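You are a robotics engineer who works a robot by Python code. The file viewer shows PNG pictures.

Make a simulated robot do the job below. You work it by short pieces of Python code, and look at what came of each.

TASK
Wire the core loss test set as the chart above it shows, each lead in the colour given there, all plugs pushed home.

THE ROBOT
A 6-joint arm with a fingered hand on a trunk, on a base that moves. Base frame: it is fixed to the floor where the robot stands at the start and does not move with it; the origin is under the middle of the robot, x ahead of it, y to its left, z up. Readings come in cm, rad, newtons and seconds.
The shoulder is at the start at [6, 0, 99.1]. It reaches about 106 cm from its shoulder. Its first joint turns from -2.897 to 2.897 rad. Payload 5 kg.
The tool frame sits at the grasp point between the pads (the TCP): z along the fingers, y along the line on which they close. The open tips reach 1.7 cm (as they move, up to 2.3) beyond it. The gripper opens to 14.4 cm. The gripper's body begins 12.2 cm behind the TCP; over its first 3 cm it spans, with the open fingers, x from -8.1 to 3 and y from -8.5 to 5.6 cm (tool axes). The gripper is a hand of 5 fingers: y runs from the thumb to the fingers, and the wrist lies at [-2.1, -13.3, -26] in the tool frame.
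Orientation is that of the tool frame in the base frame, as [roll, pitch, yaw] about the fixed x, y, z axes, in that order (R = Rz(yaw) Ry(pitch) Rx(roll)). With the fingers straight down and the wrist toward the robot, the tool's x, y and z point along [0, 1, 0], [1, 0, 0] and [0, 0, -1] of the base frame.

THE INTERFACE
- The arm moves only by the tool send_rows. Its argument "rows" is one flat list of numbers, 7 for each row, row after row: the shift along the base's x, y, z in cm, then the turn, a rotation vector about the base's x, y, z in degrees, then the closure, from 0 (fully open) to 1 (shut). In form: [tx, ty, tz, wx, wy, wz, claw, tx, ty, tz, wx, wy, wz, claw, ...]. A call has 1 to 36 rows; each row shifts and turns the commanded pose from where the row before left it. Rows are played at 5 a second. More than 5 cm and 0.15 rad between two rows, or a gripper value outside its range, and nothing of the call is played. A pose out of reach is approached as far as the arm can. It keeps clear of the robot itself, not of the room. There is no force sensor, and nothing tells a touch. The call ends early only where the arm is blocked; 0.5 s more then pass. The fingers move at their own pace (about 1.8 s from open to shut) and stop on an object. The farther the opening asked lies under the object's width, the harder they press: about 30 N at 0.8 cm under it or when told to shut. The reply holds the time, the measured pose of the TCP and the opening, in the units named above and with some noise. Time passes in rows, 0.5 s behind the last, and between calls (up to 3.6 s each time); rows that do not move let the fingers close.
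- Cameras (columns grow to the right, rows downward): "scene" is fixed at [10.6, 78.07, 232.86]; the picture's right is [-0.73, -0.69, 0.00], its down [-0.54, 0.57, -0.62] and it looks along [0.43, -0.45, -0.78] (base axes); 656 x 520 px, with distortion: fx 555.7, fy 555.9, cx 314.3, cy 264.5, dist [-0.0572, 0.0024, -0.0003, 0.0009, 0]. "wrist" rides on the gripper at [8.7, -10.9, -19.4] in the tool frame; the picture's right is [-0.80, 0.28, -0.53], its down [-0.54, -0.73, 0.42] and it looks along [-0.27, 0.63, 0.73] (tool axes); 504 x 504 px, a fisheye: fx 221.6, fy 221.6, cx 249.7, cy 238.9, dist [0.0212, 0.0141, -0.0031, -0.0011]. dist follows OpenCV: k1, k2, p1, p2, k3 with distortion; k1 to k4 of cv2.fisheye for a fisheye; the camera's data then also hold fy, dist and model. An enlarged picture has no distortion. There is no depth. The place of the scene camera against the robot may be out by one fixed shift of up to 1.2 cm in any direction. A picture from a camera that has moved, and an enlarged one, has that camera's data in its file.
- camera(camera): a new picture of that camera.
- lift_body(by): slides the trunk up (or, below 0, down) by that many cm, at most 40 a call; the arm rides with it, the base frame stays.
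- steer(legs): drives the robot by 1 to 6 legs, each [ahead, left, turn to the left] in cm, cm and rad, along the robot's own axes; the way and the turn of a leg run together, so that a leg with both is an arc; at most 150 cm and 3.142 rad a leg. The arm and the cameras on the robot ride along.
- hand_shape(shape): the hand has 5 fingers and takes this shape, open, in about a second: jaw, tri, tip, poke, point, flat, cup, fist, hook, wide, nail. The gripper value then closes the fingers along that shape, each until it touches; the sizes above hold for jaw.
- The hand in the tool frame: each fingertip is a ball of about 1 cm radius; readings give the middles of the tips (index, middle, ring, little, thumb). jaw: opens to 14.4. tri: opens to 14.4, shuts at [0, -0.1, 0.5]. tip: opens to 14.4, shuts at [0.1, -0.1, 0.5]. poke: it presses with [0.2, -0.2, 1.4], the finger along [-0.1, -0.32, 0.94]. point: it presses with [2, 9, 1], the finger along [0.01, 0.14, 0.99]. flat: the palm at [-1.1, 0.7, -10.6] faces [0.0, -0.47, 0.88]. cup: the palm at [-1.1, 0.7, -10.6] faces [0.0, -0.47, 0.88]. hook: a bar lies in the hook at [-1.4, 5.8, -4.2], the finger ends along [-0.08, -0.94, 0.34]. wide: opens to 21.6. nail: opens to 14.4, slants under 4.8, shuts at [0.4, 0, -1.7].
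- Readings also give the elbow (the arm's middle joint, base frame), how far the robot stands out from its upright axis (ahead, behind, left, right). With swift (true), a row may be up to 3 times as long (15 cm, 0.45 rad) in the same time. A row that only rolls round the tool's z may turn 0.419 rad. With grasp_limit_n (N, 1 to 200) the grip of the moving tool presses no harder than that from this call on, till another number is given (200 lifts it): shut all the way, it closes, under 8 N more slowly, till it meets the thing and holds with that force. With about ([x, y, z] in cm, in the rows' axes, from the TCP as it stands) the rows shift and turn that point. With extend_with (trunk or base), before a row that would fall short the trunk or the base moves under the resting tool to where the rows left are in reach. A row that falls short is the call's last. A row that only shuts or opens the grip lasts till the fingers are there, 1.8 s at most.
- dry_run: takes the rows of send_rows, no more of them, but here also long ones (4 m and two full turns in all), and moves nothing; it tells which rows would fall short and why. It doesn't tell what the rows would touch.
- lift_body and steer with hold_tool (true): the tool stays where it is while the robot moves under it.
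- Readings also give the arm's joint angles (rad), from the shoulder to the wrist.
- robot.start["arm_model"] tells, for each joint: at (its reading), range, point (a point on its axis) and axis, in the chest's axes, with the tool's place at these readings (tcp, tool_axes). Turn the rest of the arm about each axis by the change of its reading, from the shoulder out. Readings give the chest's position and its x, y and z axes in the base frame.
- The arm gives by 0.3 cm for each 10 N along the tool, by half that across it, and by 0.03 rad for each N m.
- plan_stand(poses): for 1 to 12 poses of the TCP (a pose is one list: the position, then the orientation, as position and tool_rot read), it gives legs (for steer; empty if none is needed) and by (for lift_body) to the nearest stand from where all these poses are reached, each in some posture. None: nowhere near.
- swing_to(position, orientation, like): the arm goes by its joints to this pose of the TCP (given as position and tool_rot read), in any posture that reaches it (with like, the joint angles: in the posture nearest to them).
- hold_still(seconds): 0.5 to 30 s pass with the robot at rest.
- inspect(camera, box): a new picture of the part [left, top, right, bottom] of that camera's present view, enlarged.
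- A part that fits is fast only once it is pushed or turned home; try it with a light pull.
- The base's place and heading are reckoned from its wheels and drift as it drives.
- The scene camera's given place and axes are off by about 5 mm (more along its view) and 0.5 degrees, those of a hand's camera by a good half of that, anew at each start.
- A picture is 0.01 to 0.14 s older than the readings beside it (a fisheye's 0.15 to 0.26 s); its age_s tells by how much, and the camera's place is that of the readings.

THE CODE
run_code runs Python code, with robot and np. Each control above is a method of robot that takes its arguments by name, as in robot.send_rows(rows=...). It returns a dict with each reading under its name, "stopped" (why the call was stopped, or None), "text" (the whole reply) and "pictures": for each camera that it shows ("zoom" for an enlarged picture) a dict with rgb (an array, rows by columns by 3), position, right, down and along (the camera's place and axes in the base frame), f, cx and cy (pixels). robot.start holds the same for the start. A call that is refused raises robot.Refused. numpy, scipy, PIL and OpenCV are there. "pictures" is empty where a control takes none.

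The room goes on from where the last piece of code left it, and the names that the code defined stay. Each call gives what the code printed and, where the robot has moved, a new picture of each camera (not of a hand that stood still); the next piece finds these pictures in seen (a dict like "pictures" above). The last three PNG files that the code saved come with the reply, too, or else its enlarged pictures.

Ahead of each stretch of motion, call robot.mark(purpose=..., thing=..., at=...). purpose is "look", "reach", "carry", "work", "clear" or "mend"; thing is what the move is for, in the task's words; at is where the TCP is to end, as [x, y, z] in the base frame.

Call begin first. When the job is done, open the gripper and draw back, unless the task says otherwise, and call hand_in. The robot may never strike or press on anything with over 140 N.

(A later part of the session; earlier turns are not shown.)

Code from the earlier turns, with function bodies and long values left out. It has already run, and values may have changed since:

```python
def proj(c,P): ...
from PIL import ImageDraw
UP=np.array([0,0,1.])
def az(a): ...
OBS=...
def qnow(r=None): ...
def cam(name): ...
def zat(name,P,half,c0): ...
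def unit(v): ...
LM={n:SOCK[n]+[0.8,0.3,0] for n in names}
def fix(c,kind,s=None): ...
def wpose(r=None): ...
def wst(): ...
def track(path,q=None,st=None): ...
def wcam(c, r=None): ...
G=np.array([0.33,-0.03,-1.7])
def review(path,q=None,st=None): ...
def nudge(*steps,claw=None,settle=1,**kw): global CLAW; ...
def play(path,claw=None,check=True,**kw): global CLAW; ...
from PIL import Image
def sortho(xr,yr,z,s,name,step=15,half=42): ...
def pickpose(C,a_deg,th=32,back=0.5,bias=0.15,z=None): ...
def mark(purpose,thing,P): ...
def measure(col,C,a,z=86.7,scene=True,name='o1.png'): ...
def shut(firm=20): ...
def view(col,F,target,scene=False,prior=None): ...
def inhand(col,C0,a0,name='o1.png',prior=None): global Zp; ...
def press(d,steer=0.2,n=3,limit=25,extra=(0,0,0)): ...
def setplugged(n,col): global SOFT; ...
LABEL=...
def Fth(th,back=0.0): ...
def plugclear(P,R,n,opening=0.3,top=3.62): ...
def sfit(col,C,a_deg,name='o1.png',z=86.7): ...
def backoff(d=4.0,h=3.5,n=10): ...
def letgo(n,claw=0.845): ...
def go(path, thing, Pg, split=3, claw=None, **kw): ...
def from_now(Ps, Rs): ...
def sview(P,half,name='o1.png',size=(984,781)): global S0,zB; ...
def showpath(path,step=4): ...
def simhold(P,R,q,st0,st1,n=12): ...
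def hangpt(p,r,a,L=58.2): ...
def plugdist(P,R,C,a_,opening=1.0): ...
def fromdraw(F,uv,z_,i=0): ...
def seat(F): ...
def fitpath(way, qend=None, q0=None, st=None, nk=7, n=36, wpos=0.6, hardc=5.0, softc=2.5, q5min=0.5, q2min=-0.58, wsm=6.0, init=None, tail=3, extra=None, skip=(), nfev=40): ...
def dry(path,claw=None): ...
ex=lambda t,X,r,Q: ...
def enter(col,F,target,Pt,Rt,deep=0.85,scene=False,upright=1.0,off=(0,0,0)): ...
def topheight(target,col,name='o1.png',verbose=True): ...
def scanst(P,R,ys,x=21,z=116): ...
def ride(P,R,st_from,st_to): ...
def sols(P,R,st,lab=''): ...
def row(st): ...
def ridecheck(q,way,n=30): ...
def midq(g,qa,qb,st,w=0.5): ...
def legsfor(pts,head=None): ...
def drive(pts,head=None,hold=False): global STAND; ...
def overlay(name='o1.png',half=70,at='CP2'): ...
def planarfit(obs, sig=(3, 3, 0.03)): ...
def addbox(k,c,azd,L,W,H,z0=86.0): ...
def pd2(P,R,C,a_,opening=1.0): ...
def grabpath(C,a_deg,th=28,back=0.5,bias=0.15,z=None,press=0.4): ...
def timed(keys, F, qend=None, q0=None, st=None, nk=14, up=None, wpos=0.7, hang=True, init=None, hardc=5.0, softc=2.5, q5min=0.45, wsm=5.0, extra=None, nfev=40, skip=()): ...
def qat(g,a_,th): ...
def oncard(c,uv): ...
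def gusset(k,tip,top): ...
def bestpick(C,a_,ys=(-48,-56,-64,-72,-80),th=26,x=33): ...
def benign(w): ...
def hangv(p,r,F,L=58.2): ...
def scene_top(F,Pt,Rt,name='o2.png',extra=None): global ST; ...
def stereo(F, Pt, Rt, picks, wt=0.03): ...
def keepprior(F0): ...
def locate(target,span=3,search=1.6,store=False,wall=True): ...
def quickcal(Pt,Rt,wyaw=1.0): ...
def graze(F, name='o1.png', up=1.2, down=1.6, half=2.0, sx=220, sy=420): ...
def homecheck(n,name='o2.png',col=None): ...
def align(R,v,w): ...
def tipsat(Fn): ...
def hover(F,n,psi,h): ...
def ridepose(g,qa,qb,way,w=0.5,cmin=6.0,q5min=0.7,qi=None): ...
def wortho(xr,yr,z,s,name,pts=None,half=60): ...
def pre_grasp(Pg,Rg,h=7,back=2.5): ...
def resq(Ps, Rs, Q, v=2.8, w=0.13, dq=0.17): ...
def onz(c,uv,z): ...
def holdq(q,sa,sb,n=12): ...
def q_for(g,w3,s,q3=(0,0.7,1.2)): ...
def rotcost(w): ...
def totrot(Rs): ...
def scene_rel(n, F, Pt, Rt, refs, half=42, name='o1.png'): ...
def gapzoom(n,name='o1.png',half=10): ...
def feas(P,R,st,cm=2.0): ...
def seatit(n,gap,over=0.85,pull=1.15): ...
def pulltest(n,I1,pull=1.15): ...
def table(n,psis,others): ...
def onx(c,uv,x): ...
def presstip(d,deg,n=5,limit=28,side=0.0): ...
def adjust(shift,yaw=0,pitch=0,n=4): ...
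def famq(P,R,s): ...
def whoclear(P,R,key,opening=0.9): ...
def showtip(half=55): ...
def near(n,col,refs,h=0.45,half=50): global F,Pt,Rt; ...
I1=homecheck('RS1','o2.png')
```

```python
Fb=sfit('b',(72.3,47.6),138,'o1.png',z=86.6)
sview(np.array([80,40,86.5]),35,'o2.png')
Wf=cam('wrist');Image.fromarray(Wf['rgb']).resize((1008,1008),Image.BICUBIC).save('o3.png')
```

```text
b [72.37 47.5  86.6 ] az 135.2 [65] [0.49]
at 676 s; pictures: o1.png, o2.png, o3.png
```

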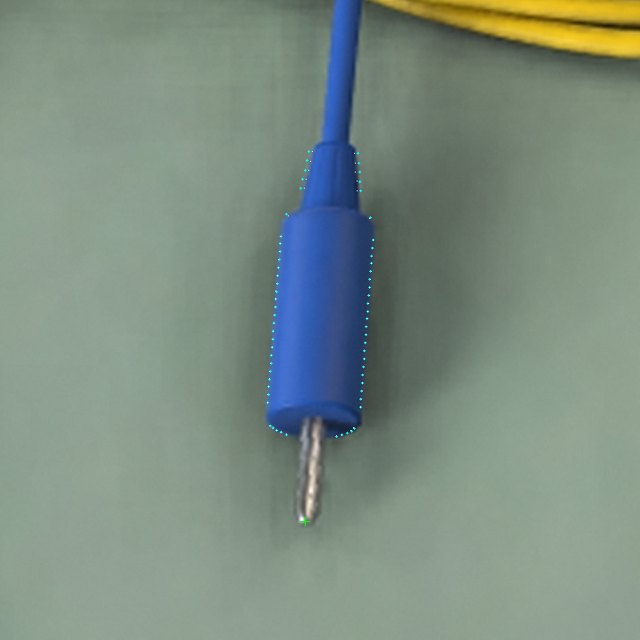

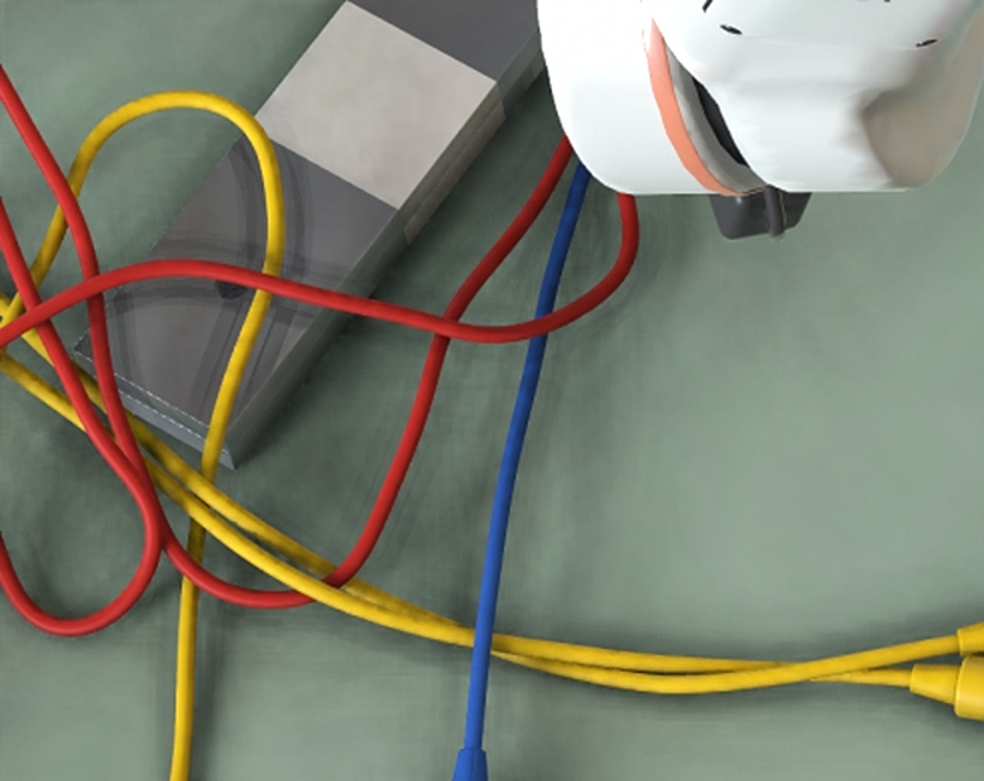

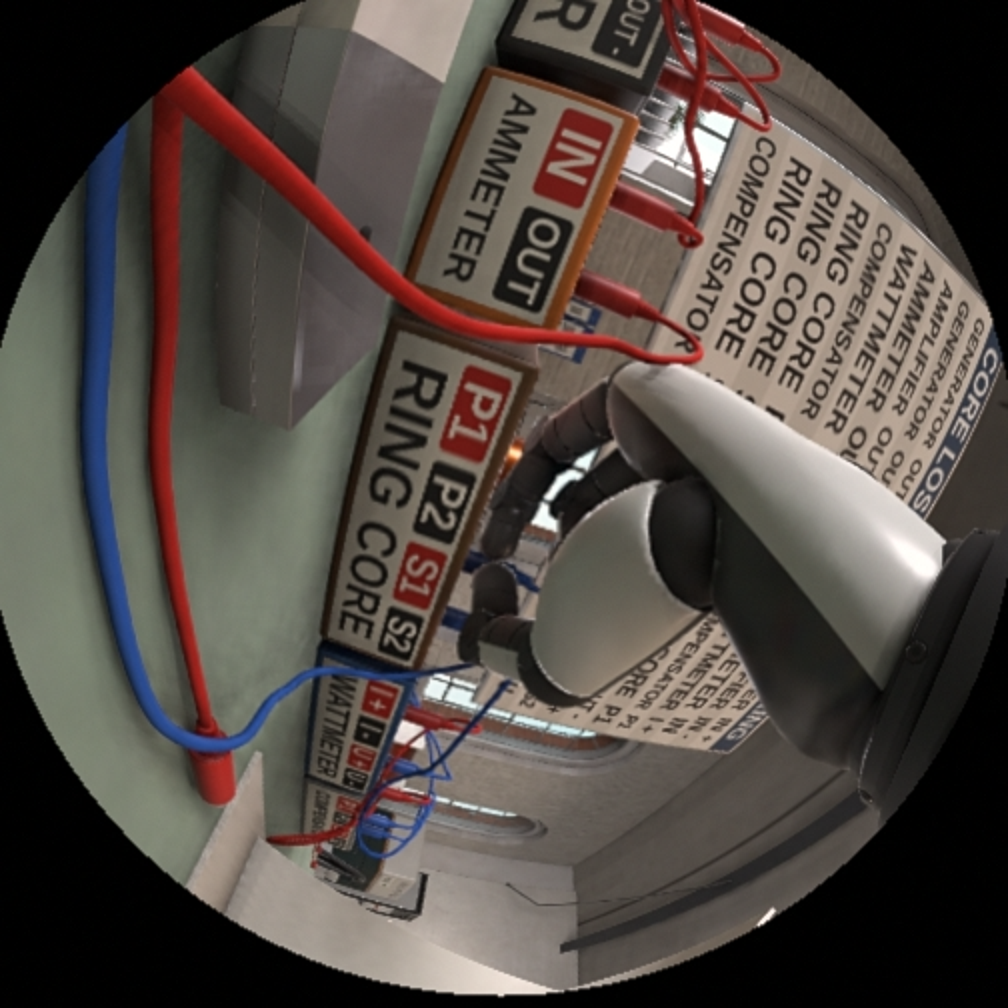

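```python
st=wst()
for th in (22,26,30):
    for psi in (60,68,75,85,100):
        Fx=Fth(th,.1);P,R=hover(Fx,'U+',psi,-1.3)
        print(th,psi,feas(P,R,st),'I-',np.round(plugclear(P,R,'I-'),2),'U-',np.round(plugclear(P,R,'U-'),2),'I+',np.round(plugclear(P,R,'I+'),2),'box',whoclear(P,R,'boxes',.3)[0],'card',whoclear(P,R,'card',.3)[0])
Cg=Fb['C'].copy();Cg[2]=86.5
Pg,Rg=pickpose(Cg,135.2,30,0.5,0.1);Pp=pre_grasp(Pg,Rg,7,1.5)
qs=sols(Pp,Rg,st,'pre')
print(qnow())
```

```text
22 60 c4 q3 0.89 q5 -1.3 I- [0.91 6.  ] U- [2.82 0.  ] I+ [ 0.55 11.  ] box (26, -1.02) card (25, 14.32)
22 68 c4 q3 1.12 q5 -1.1 I- [ 0.54 13.  ] U- [3.04 0.  ] I+ [ 0.73 11.  ] box (26, -0.57) card (25, 12.02)
22 75 c5 q3 1.28 q5 -1.0 I- [ 0.24 13.  ] U- [3.22 0.  ] I+ [ 1.25 11.  ] box (0, 0.86) card (25, 9.92)
22 85 c5 q3 1.45 q5 -0.9 I- [-0.08 13.  ] U- [3.47 0.  ] I+ [ 1.46 22.  ] box (0, 0.86) card (25, 6.8)
22 100 c-0 q3 1.62 q5 -0.8 I- [-0.19 13.  ] U- [3.22 6.  ] I+ [0.63 5.  ] box (0, 0.86) card (25, 1.95)
26 60 c4 q3 0.92 q5 -1.2 I- [0.92 6.  ] U- [2.82 0.  ] I+ [ 0.73 11.  ] box (26, 0.41) card (25, 13.3)
26 68 c4 q3 1.14 q5 -1.1 I- [ 0.69 13.  ] U- [3.05 0.  ] I+ [ 0.93 11.  ] box (26, 0.62) card (25, 11.04)
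26 75 c5 q3 1.29 q5 -0.9 I- [ 0.43 13.  ] U- [3.23 0.  ] I+ [ 1.43 11.  ] box (0, 0.86) card (25, 8.99)
26 85 c4 q3 1.45 q5 -0.8 I- [ 0.14 13.  ] U- [3.47 0.  ] I+ [ 1.76 22.  ] box (0, 0.86) card (25, 5.94)
26 100 c-1 q3 1.61 q5 -0.7 I- [ 0.04 13.  ] U- [3.21 6.  ] I+ [0.81 5.  ] box (0, 0.86) card (25, 1.26)
30 60 c4 q3 0.96 q5 -1.2 I- [0.93 6.  ] U- [2.83 0.  ] I+ [ 0.99 11.  ] box (0, 0.86) card (25, 12.24)
30 68 c5 q3 1.16 q5 -1.0 I- [ 0.86 13.  ] U- [3.05 0.  ] I+ [ 1.2 11. ] box (0, 0.86) card (25, 10.03)
30 75 c5 q3 1.30 q5 -0.9 I- [ 0.62 13.  ] U- [3.24 0.  ] I+ [ 1.69 11.  ] box (0, 0.86) card (25, 8.02)
30 85 c3 q3 1.45 q5 -0.7 I- [ 0.37 13.  ] U- [3.48 0.  ] I+ [ 2.13 22.  ] box (0, 0.86) card (25, 5.06)
30 100 c-1 q3 1.60 q5 -0.6 I- [ 0.27 13.  ] U- [3.2 6. ] I+ [1.09 5.  ] box (0, 0.86) card (25, 0.6)
pre [([0.34, 0.55, 1.93, -1.84, -1.26, 1.89], ('card', 8.2)), ([0.34, 0.55, 1.93, 0.6, 1.26, -1.96], ('card', 8.4))]
[ 0.18  0.79  1.91  0.6  -1.1  -1.16]
at 676 s; pictures: none, as the robot has not moved
```

```python
qe=np.array(qs[0])
pre=backoff(2.0,5.5)
Q1,ok=track(list(zip(*pre)),None,st);q1=Q1[-1];print(ok,q1)
g1=pre[0][-1]+pre[1][-1]@G;ge=Pp+Rg@G;print(g1,ge)
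way=[g1+[-3,2,4],[85,35,106],[76,44,101]]
Ps,Rs,Q=fitpath(way,qe,q0=q1,nk=9,q5min=.55,wpos=.3,extra=rotcost(12))
PP=list(pre[0])+Ps[1:];RR=list(pre[1])+Rs[1:]
path=resq(*from_now(PP,RR),Q,v=3.2,dq=.19);print(len(path));review(path);print(dry(path,0.845))
print(np.round([p+r@G for p,r in path[::2]],1))
```

```text
True [ 0.15  0.64  1.99  0.63 -1.02 -1.24]
[96.88 22.27 99.23] [73.71 45.99 94.47]
cost 22.4 pos err 0.2
25
ok True 25 / 25 qend [ 0.34  0.55  1.93 -1.84 -1.26  1.89] min|q5| 0.55 maxstep [0.04 0.09 0.06 0.18 0.1  0.18] lim 0.31 {'boxes': 1.3, 'bench': 3.1, 'bar': 4.0, 'toroid': 3.0, 'pMI': 5.5, 'top': 5.2, 'pRS2': 2.9, 'pMO': 1.6, 'pRS1': -0.0}
True
[[ 97.6  20.8  94.4]
 [ 96.9  22.3  99.2]
 [ 95.1  23.2 101.8]
 [ 93.   25.1 103.9]
 [ 90.7  27.9 105.3]
 [ 88.4  30.8 105.9]
 [ 85.9  34.  105.9]
 [ 83.1  37.1 105.5]
 [ 80.1  40.3 104.3]
 [ 77.1  43.  102.1]
 [ 75.2  44.8  99.2]
 [ 74.1  45.7  95.8]
 [ 73.7  46.   94.5]]
at 676 s; pictures: scene, wrist
```

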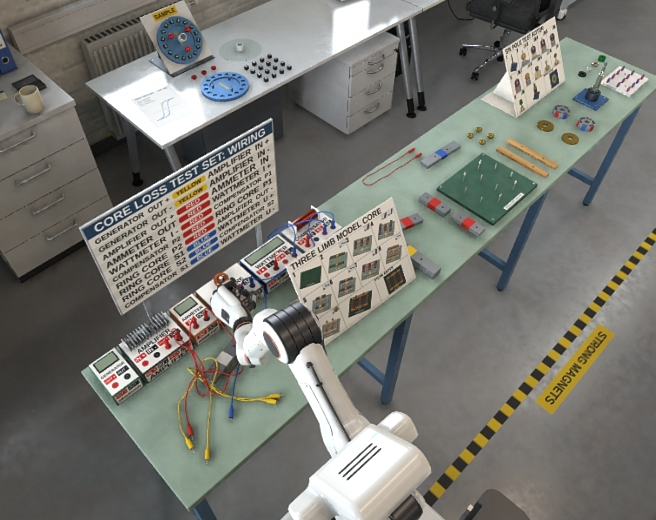

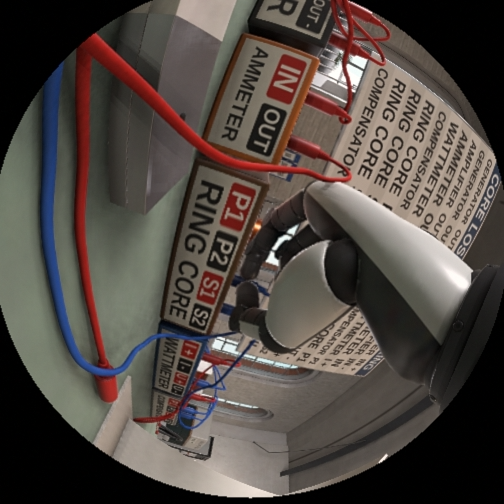

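```python
letgo('RS1')
path=resq(*from_now(PP,RR),Q,v=3.0,dq=.19)
go(path,'free plug of the blue lead',Pg,claw=0.845)
Fm=measure('b',Cg,az(135.2),86.5,scene=False,name='o1.png')
homecheck('RS1','o2.png')
```

```text
t 677.9 stop None pos [98.59, 24.52, 93.8] rot [2.944, 1.258, 1.904] w 2.28 tips [0.23, 2.24, -1.67] [0.35, -2.32, -1.86] q [ 0.18  0.79  1.91  0.6  -1.1  -1.17] st [ 19.87  44.14 116.02   0.06]
t 683.3 stop None pos [71.5, 50.41, 92.9] rot [3.14, -0.523, 2.424] w 2.28 tips [0.23, 2.24, -1.67] [0.35, -2.32, -1.86] q [ 0.34  0.55  1.93 -1.84 -1.26  1.88] st [ 19.84  44.14 116.02   0.06]
  err [-0.14  0.13 -0.02] [ 1. -1. -1.] rows 26
b C [72.28 47.45 86.5 ] a [-0.72  0.7  -0.  ] az 135.7 [30] [0.61]
at 683 s; pictures: scene, wrist, o1.png, o2.png
```

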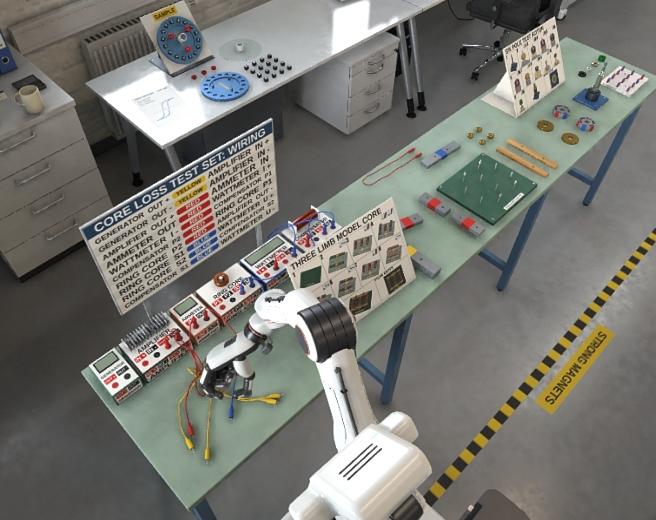

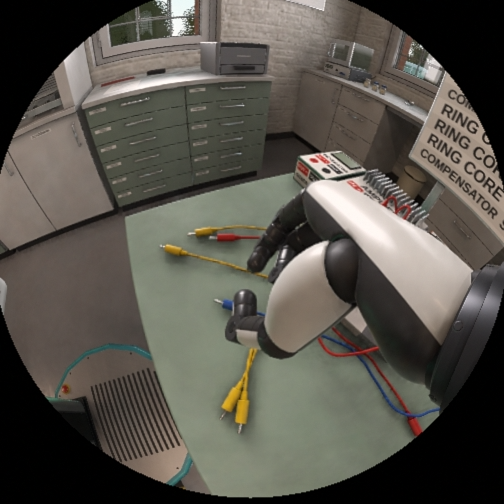

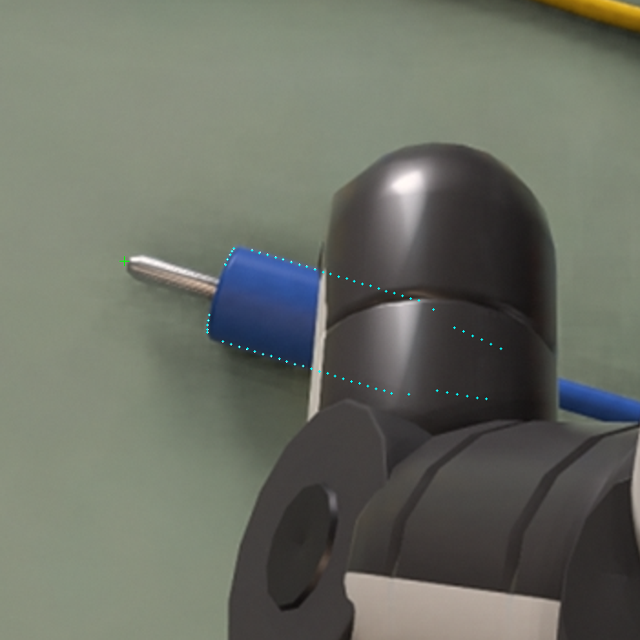

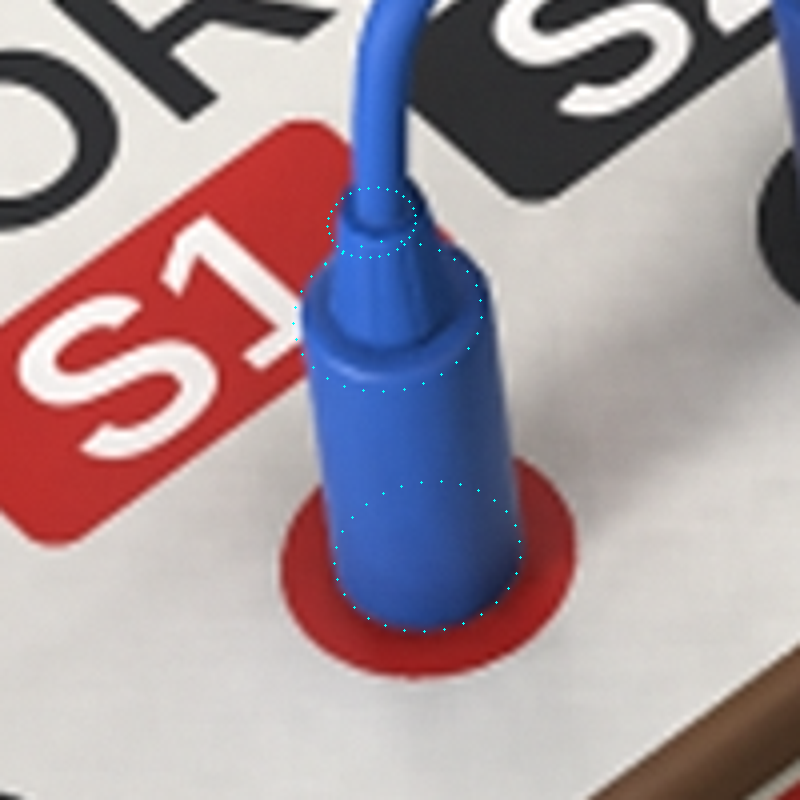

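```python
sview(LM['U+']+[0,0,2],50,'o2.png')
sortho((76,112),(-25,40),86.3,16,'o3.png')
Cg=np.array([72.31,47.47,86.5])
play(grabpath(Cg,135.5,30,0.5,0.1,press=0.55),0.845)
shut(15)
mark('carry','free plug of the blue lead',hover(Fth(26,.1),'U+',70,2.6)[0])
nudge(*[[0,0,.8]]*4,claw=1.0)
F=inhand('b',Fth(28,.1)['C'],Fth(28,.1)['a']);seat(F)
```

```text
t 685.1 stop None pos [70.52, 51.16, 85.64] rot [3.137, -0.521, 2.435] w 2.28 tips [0.38, 2.24, -1.68] [0.35, -2.32, -1.86] q [ 0.33  0.69  1.94 -1.8  -1.16  1.69] st [ 19.9   44.01 116.21   0.06]
  err [ 0.06 -0.09  0.27] [ 1. -5.  3.] rows 7
t 685.8 stop None pos [70.53, 51.15, 85.63] rot [3.137, -0.519, 2.435] w 1.15 tips [0.52, 1.51, -1.56] [0.32, -1.67, -1.75] q [ 0.33  0.69  1.94 -1.79 -1.15  1.69] st [ 19.9   44.01 116.2    0.06]
t 686.7 stop None pos [70.56, 51.18, 85.6] rot [3.139, -0.519, 2.438] w 0.49 tips [0.43, 1.13, -1.67] [0.24, -1.47, -1.82] q [ 0.33  0.69  1.94 -1.8  -1.16  1.69] st [ 19.92  44.02 116.2    0.06]
t 688.5 stop None pos [70.41, 51.18, 88.64] rot [-3.142, -0.524, 2.432] w 0.37 tips [0.43, 1.13, -1.67] [0.24, -1.47, -1.82] q [ 0.33  0.62  1.96 -1.82 -1.19  1.77] st [ 19.92  44.01 116.2    0.06]
C [ 0.51 -0.15 -0.81] a [ 0.88 -0.07  0.47] theta 27.8 tip [ 2.93 -0.35  0.47] rms 0.26 {'side': 26, 'rel': 12, 'pin': 15, 'tip': 0, 'front': 18, 'frontp': 11, 'rear': 1, 'rearin': 11} [ 5.56 -2.94  2.09  0.15]
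tips along/perp (index, thumb) [-0.56, 0.72, -0.62, 0.77]
at 688 s; pictures: scene, wrist, o2.png, o3.png, o1.png
```

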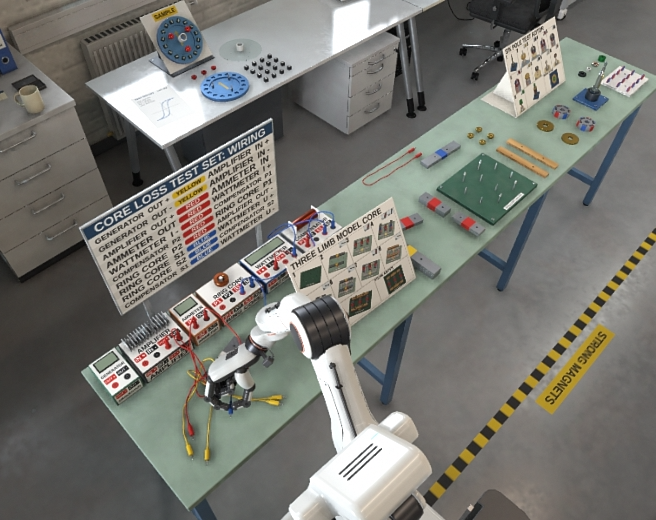

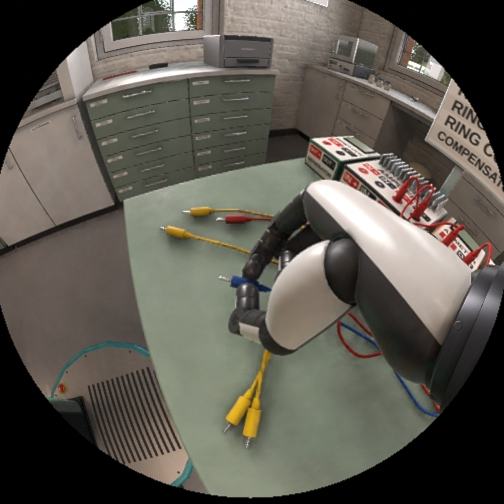

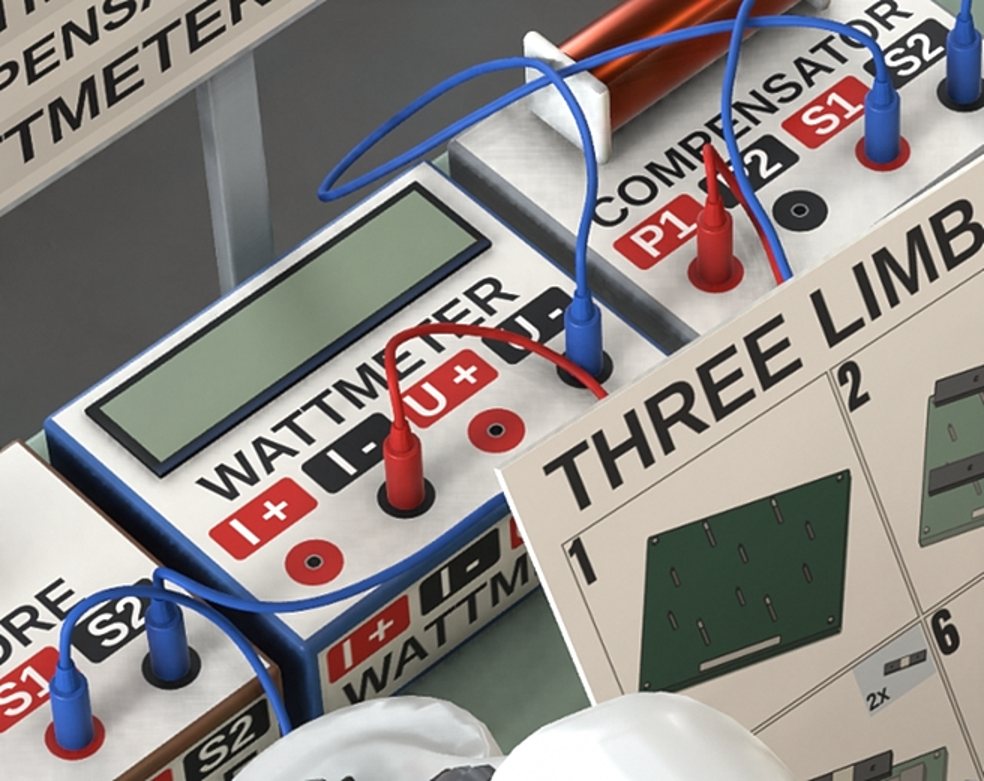

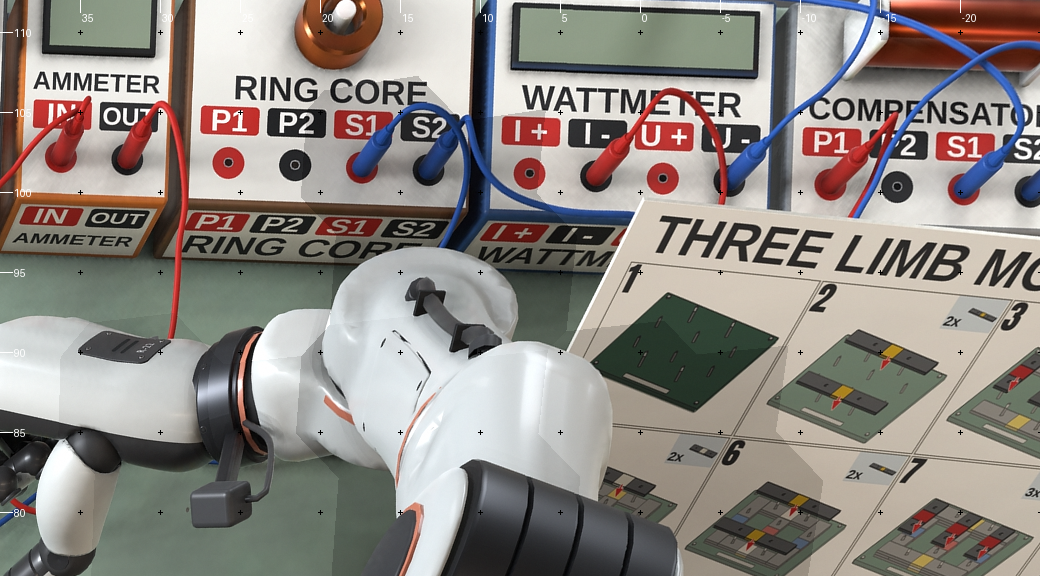

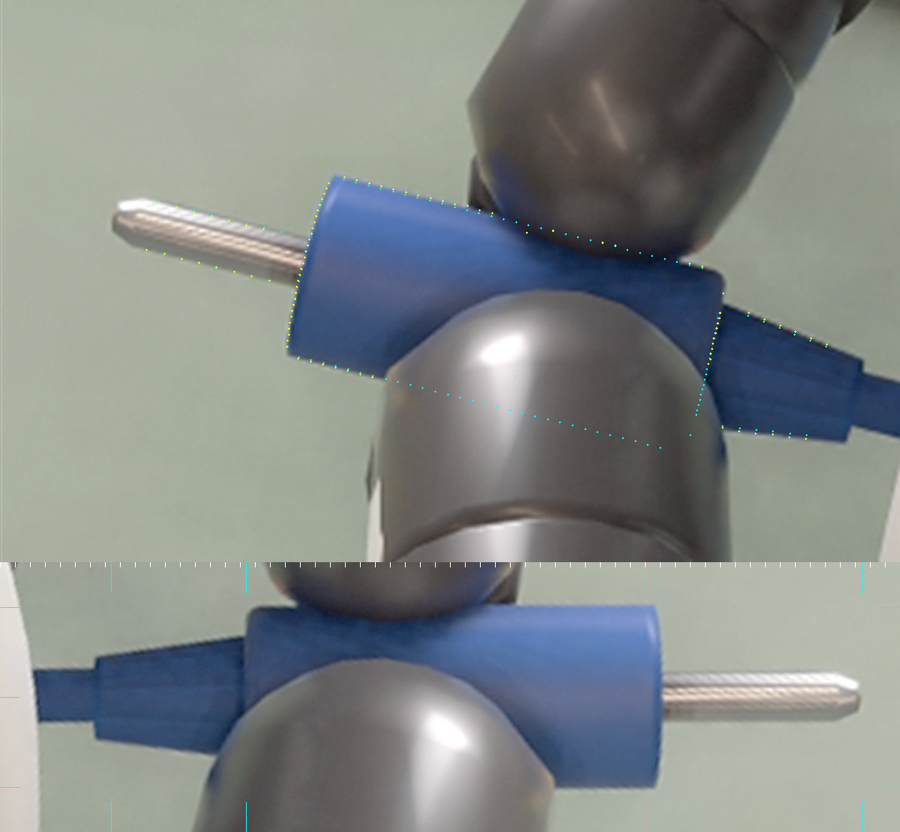

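```python
st=wst();print(OBS['card'])
Ph,Rh=hover(F,'U+',70,6.5);qs=sols(Ph,Rh,st,'hover')
qe=[q for q in qs if q[4]<0][0]
P,R=wpose();g0=P+R@G;print(g0,Ph+Rh@G)
way=[[69.5,42.5,93],[69.5,37.5,98],[76,31,105.5],[88,17,108.5],Ph+Rh@G+[-1.2,2.5,3]]
Ps,Rs,Q=fitpath(way,qe,nk=10,q5min=.55,wpos=.35,extra=rotcost(12))
path=resq(*from_now(Ps,Rs),Q,v=2.8,dq=.17);print(len(path));review(path);print(dry(path,1.0))
for p,r in path[::3]: print(np.round(p+r@G,1),np.round(r@F['a'],2),round(float(np.linalg.norm(p+r@G-LM['RS1']-[0,0,4])),1))
```

```text
(array([68.7, 15.7, 86.2]), array([[-0.1 , -0.99,  0.  ],
       [ 0.48, -0.05,  0.88],
       [ 0.87, -0.09, -0.48]]), array([42.23, 30.65,  0.5 ]))
hover [([0.25, 0.91, 1.27, 1.77, -1.01, -1.98], ('chart', 4.7)), ([0.25, 0.91, 1.27, -1.91, 1.01, 0.62], ('chart', 4.7))]
[72.53 46.96 90.18] [ 97.66   2.31 101.77]
cost 43.5 pos err 3.7
32
ok True 32 / 32 qend [ 0.25  0.91  1.27  1.77 -1.01 -1.98] min|q5| 0.53 maxstep [0.04 0.11 0.13 0.15 0.08 0.15] lim 0.13 {'chart': 4.7, 'card': 4.0, 'bench': 3.3, 'bar': 3.1, 'top': 5.3, 'pRS2': 5.9, 'pI-': 3.2, 'pU-': 4.3, 'pMO': 7.7, 'pRS1': 5.4}
True
[72.2 46.5 90.4] [-0.75  0.66  0.02] 37.6
[69.1 41.4 94. ] [-0.63  0.74 -0.24] 36.2
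[70.6 36.6 99. ] [-0.44  0.75 -0.49] 32.3
[ 74.9  32.6 103.2] [-0.24  0.71 -0.66] 27.3
[ 78.8  28.7 106.3] [-0.05  0.65 -0.76] 23.5
[ 81.7  25.2 107.9] [ 0.08  0.56 -0.82] 20.8
[ 85.7  22.3 108.4] [ 0.17  0.47 -0.86] 17.6
[ 90.3  19.3 107.9] [ 0.22  0.37 -0.9 ] 14.1
[ 94.1  13.6 107. ] [ 0.23  0.23 -0.95] 13.1
[ 96.2   6.5 105.4] [ 0.16  0.08 -0.98] 16.3
[ 97.6   2.5 102.1] [ 0.01  0.   -1.  ] 18.3
at 688 s; pictures: scene, wrist
```

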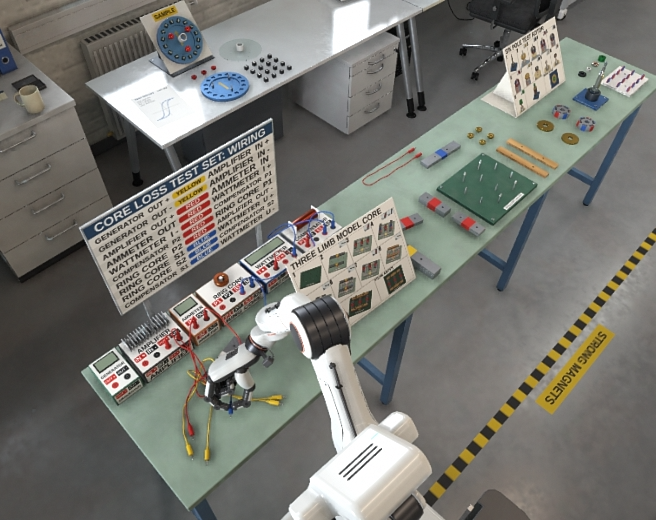

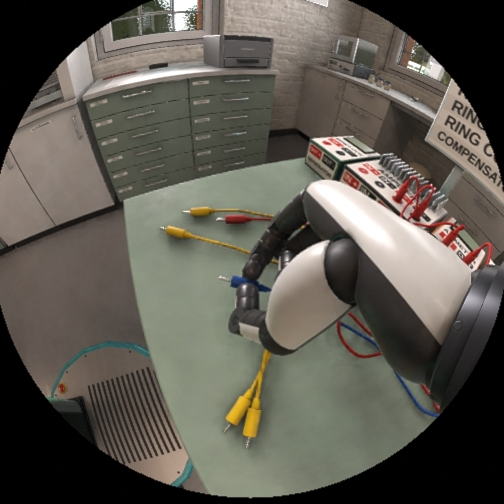

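```python
way=[[68.5,42.5,91.8],[67.5,37.5,96],[74.5,31,105],[88,17,108.5],Ph+Rh@G+[-1.2,2.5,3]]
Ps,Rs,Q=fitpath(way,qe,nk=10,q5min=.55,wpos=.4,extra=rotcost(12))
path=resq(*from_now(Ps,Rs),Q,v=2.8,dq=.17);print(len(path));ok=review(path) and dry(path,1.0)
for p,r in path[:12:2]: print(np.round(p+r@G,1),np.round(r@F['a'],2))
k=9
if ok:
    play(path[:k],1.0)
    sortho((58,100),(10,74),86.3,16,'o1.png')
```

```text
cost 46.9 pos err 3.7
33
ok True 33 / 33 qend [ 0.25  0.91  1.27  1.77 -1.01 -1.98] min|q5| 0.53 maxstep [0.03 0.11 0.12 0.16 0.09 0.15] lim 0.13 {'chart': 4.7, 'card': 3.9, 'bench': 3.1, 'bar': 3.0, 'top': 5.2, 'pRS2': 5.9, 'pI-': 3.2, 'pU-': 4.3, 'pMO': 7.7, 'pRS1': 5.4}
[72.1 46.5 90.3] [-0.76  0.66  0.01]
[69.  43.4 91.4] [-0.7   0.7  -0.14]
[67.3 39.6 93.9] [-0.62  0.71 -0.34]
[68.7 36.4 97.3] [-0.51  0.7  -0.5 ]
[ 71.3  33.9 100.5] [-0.39  0.68 -0.62]
[ 74.4  31.6 103.4] [-0.26  0.66 -0.71]
t 690.7 stop None pos [71.29, 37.33, 99.07] rot [3.026, 0.171, 2.14] w 0.24 tips [0.49, 1.11, -1.49] [0.24, -1.47, -1.82] q [ 0.49 -0.01  2.43 -1.62 -0.64  1.08] st [ 19.85  44.01 116.2    0.06]
  err [0.3  0.02 0.12] [0. 3. 1.] rows 9
at 691 s; pictures: scene, wrist, o1.png
```

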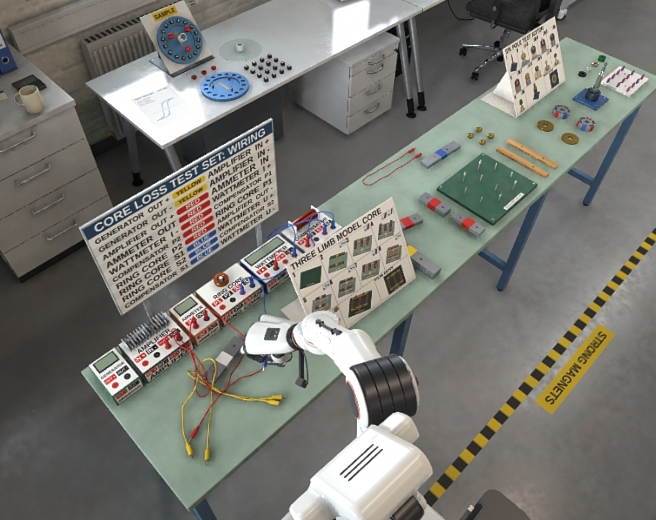

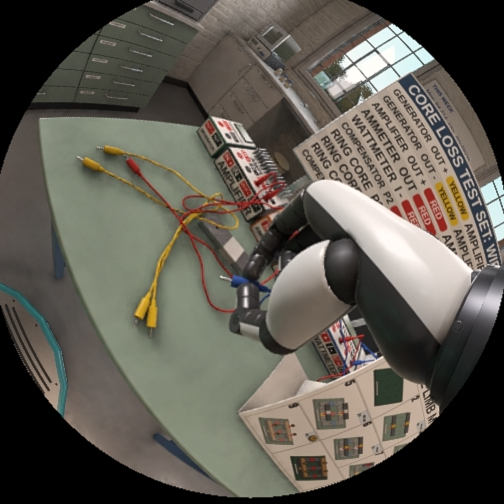

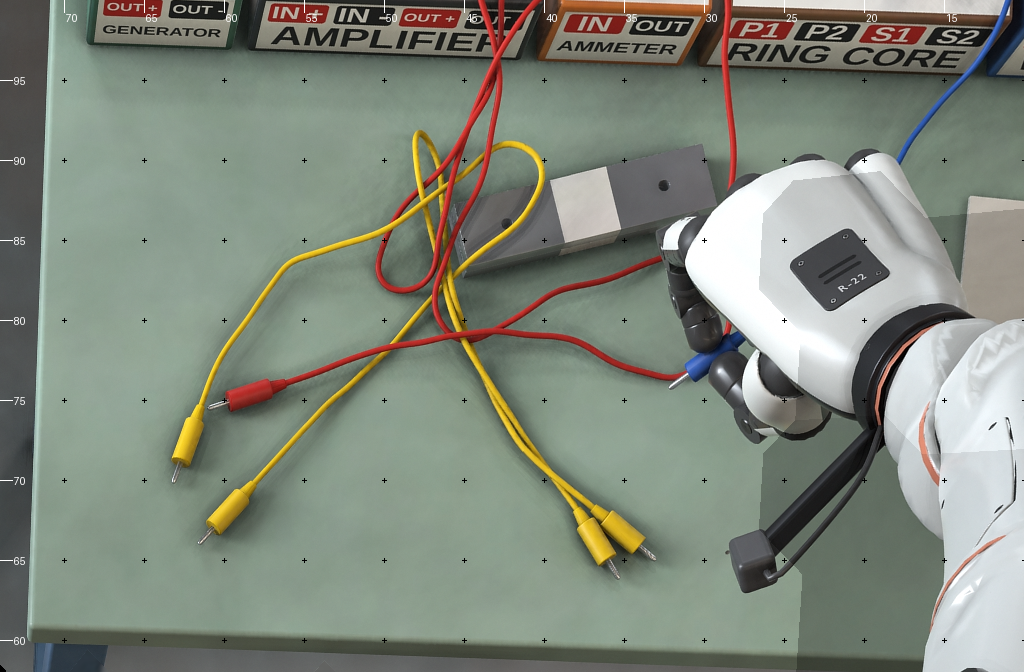

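```python
sview(np.array([80,28,90]),45,'o1.png')
z=robot.inspect(camera='wrist',box=[170,220,370,420]);Image.fromarray(z['pictures']['zoom']['rgb']).save('o2.png')
```

```text
at 691 s; pictures: o1.png, o2.png
```

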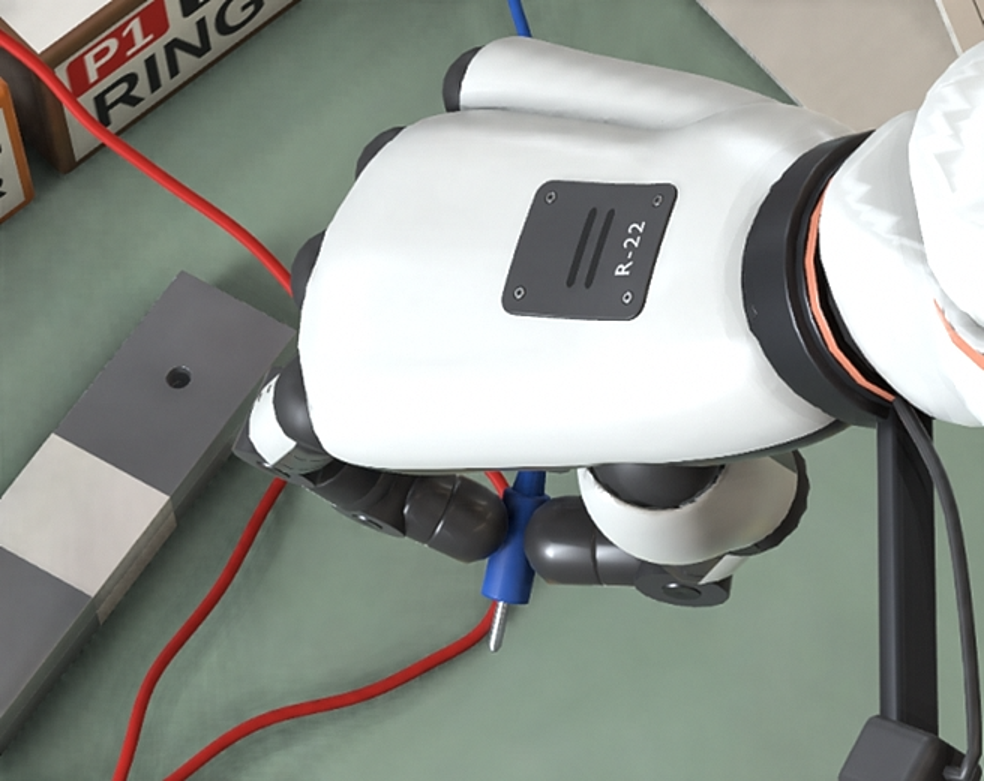

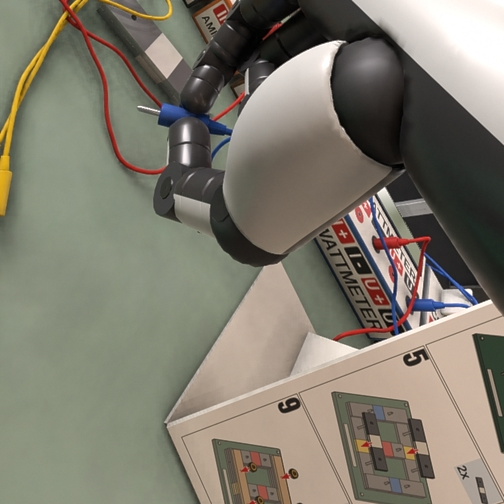

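```python
Wf=wcam(cam('wrist'));X=LM['U+']+[0,0,2.5]
cw=wcam(zat('wrist',X,42,Wf));cs=fix(zat('scene',X,27,fix(cam('scene'),'scene')),'scene')
def ann(c,name,sc=2):
    I=Image.fromarray(c['rgb']).resize((c['rgb'].shape[1]*sc,c['rgb'].shape[0]*sc),Image.BICUBIC);D=ImageDraw.Draw(I)
    for n in ('I+','I-','U+','U-'):
        for h in (0,2,4,6):
            u,v=(np.array(proj(c,LM[n]+[0,0,h]))+.5)*sc;D.ellipse([u-2,v-2,u+2,v+2],fill='cyan')
    I.save(name);return I.size
print(ann(cw,'o1.png'),ann(cs,'o2.png',1),cw['position'])
```

```text
(1008, 1008) (656, 521) [ 55.51  37.43 115.11]
at 691 s; pictures: o1.png, o2.png
```

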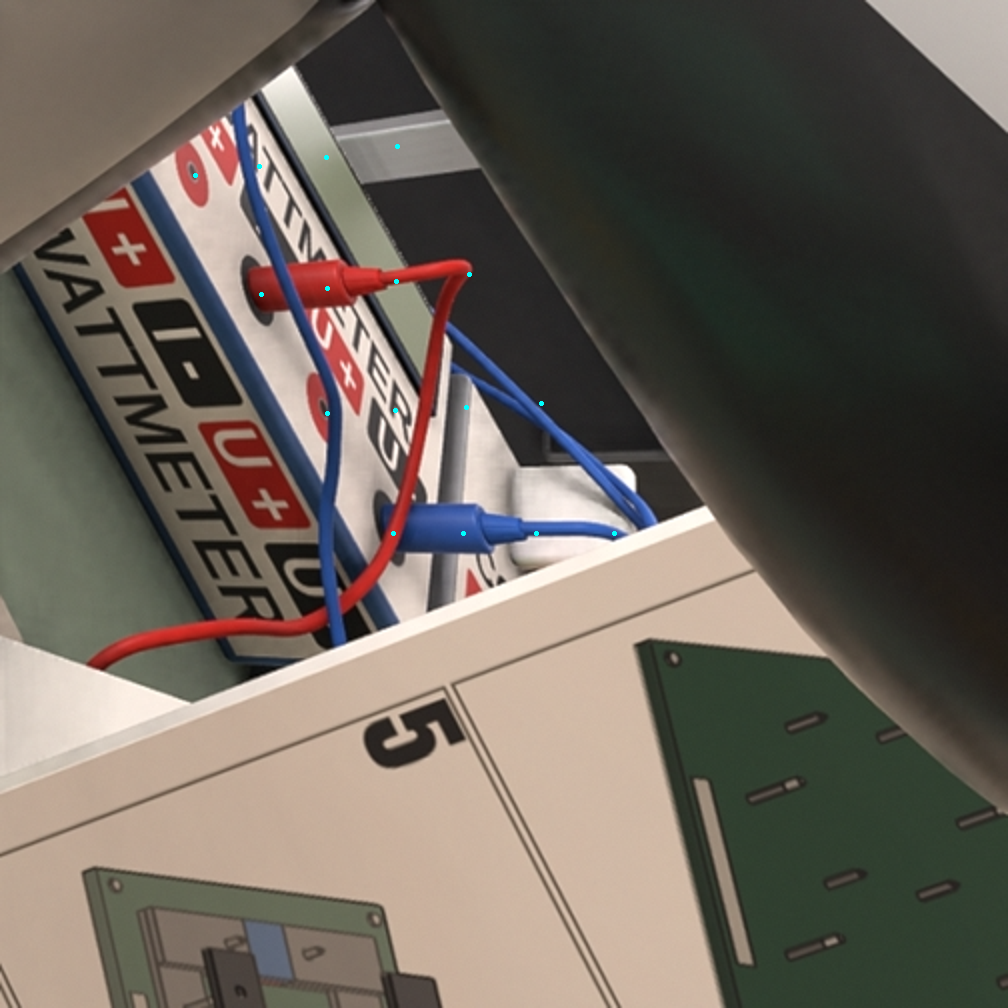

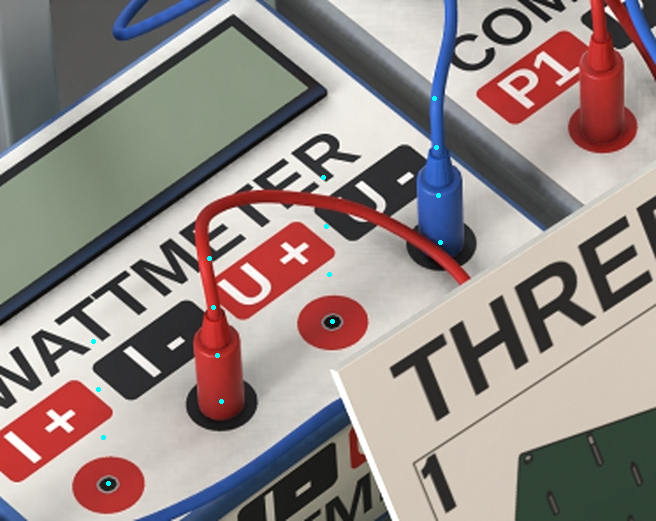

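```python
def rayof(c,uv):
    X=onz(c,np.array(uv,float),80.0);return c['position'],unit(X-c['position'])
def tricurve(ca,pa,cb,pb):
    pb=np.array(pb,float);s=np.linspace(0,len(pb)-1,200);pbb=np.c_[np.interp(s,range(len(pb)),pb[:,0]),np.interp(s,range(len(pb)),pb[:,1])];RB=[rayof(cb,p) for p in pbb];out=[]
    for p in pa:
        o,d=rayof(ca,p);best=[]
        for o2,d2 in RB:
            t=np.linalg.lstsq(np.c_[d,-d2],o2-o,rcond=None)[0];A=o+t[0]*d;B=o2+t[1]*d2;best.append((np.linalg.norm(A-B),*((A+B)/2)))
        out.append(min(best))
    return np.array(out)
wr=(np.array([[465,268],[445,310],[432,380],[418,450],[400,520],[375,575],[340,610],[300,627]])/2-.25+[1,2.5])
print(np.round(tricurve(cs,[[215,207],[240,198],[270,197],[300,199],[330,204],[360,214],[390,228],[420,244],[450,265],[465,280]],cw,wr),2))
print(LM['U+'],LM['I-'],LM['U-'])
wb=(np.array([[238,110],[250,190],[280,270],[312,340],[335,410],[330,480],[325,550],[338,640]])/2-.25+[1,2.5])
print(np.round(tricurve(cs,[[165,517],[220,490],[260,465],[300,435],[340,405]],cw,wb),2))
```

```text
[[ 0.02 99.55  3.58 96.62]
 [ 0.02 99.91  2.38 95.68]
 [ 0.02 99.75  1.46 95.07]
 [ 0.03 99.48  0.63 94.51]
 [ 0.02 99.09 -0.06 94.03]
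 [ 0.   98.51 -0.62 93.6 ]
 [ 0.01 97.82 -1.07 93.2 ]
 [ 0.01 97.06 -1.45 92.84]
 [ 0.   96.2  -1.72 92.43]
 [ 0.02 95.62 -1.7  92.29]]
[97.34  1.68 92.04] [97.48  5.68 92.04] [97.2  -2.32 92.04]
[[ 0.02 93.75 10.97 95.28]
 [ 0.02 93.48  9.28 95.09]
 [ 0.02 93.4   7.95 94.99]
 [ 0.03 93.53  6.37 94.7 ]
 [ 0.01 93.76  4.71 94.26]]
at 691 s; pictures: none, as the robot has not moved
```

```python
Ph,Rh=hover(F,'U+',70,2.8);qe=[q for q in sols(Ph,Rh,st,'hover') if q[4]<0][0]
gh=Ph+Rh@G
way=[[77,29.5,106],[88,17,108],gh+[-1.6,3.2,6]]
Ps,Rs,Q=fitpath(way,qe,nk=9,q5min=.55,wpos=.35,extra=rotcost(12))
path=resq(*from_now(Ps,Rs),Q,v=2.8,dq=.17);print(len(path));ok=review(path) and dry(path,1.0)
for p,r in path[::3]: print(np.round(p+r@G,1),np.round(r@F['a'],2))
if ok:
    play(path+[path[-1]],1.0)
    F,Pt,Rt=view('b',F,'U+',True)
```

```text
hover [([0.25, 0.98, 1.26, 1.73, -1.01, -1.92], ('chart', 4.7)), ([0.25, 0.98, 1.26, -1.95, 1.01, 0.68], ('chart', 4.7))]
cost 25.4 pos err 3.2
26
ok True 26 / 26 qend [ 0.25  0.98  1.26  1.73 -1.01 -1.92] min|q5| 0.54 maxstep [0.03 0.09 0.12 0.16 0.06 0.16] lim 0.13 {'chart': 4.8, 'card': 4.8, 'boxes': 4.7, 'pRS2': 2.8, 'pI-': 1.1, 'pU-': 2.8, 'pMO': 6.9, 'pRS1': 4.2}
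[ 72.1  33.6 100.9] [-0.38  0.68 -0.63]
[ 76.6  30.6 104.7] [-0.19  0.64 -0.75]
[ 79.5  27.3 106.7] [-0.02  0.58 -0.81]
[ 82.2  24.1 107.6] [ 0.1   0.5  -0.86]
[ 86.   22.  107.8] [ 0.16  0.42 -0.89]
[ 90.4  18.9 107.3] [ 0.2   0.33 -0.92]
[ 94.1  12.4 106.2] [ 0.2   0.18 -0.96]
[ 96.5   5.5 103.7] [ 0.09  0.04 -1.  ]
[97.5  2.5 98.5] [ 0.01  0.   -1.  ]
t 696.6 stop None pos [98.2, 6.12, 97.36] rot [2.993, 1.082, 1.155] w 0.26 tips [0.52, 1.02, -1.54] [0.24, -1.47, -1.82] q [ 0.26  0.97  1.27  1.72 -1.01 -1.91] st [ 19.96  44.13 116.02   0.06]
  err [-0.11 -0.12 -0.31] [-1.  1. -0.] rows 27
C [ 0.49 -0.11 -0.85] a [ 0.91 -0.04  0.42] theta 24.8 tip [ 2.98 -0.22  0.31] rms 0.20 {'side': 23, 'rel': 11, 'pin': 13, 'tip': 1, 'front': 11, 'frontp': 10, 'rear': 1, 'rearin': 9} [ 5.48  4.12  1.67 -0.15]
too few sockets ['I+']
by readings
tip-socket [-0.01 -0.01  2.53] tilt 3.4
  along view 0.01 across -0.01 axis [ 0.05  0.04 -1.  ]
at 697 s; pictures: scene, wrist, o1.png, o2.png
```

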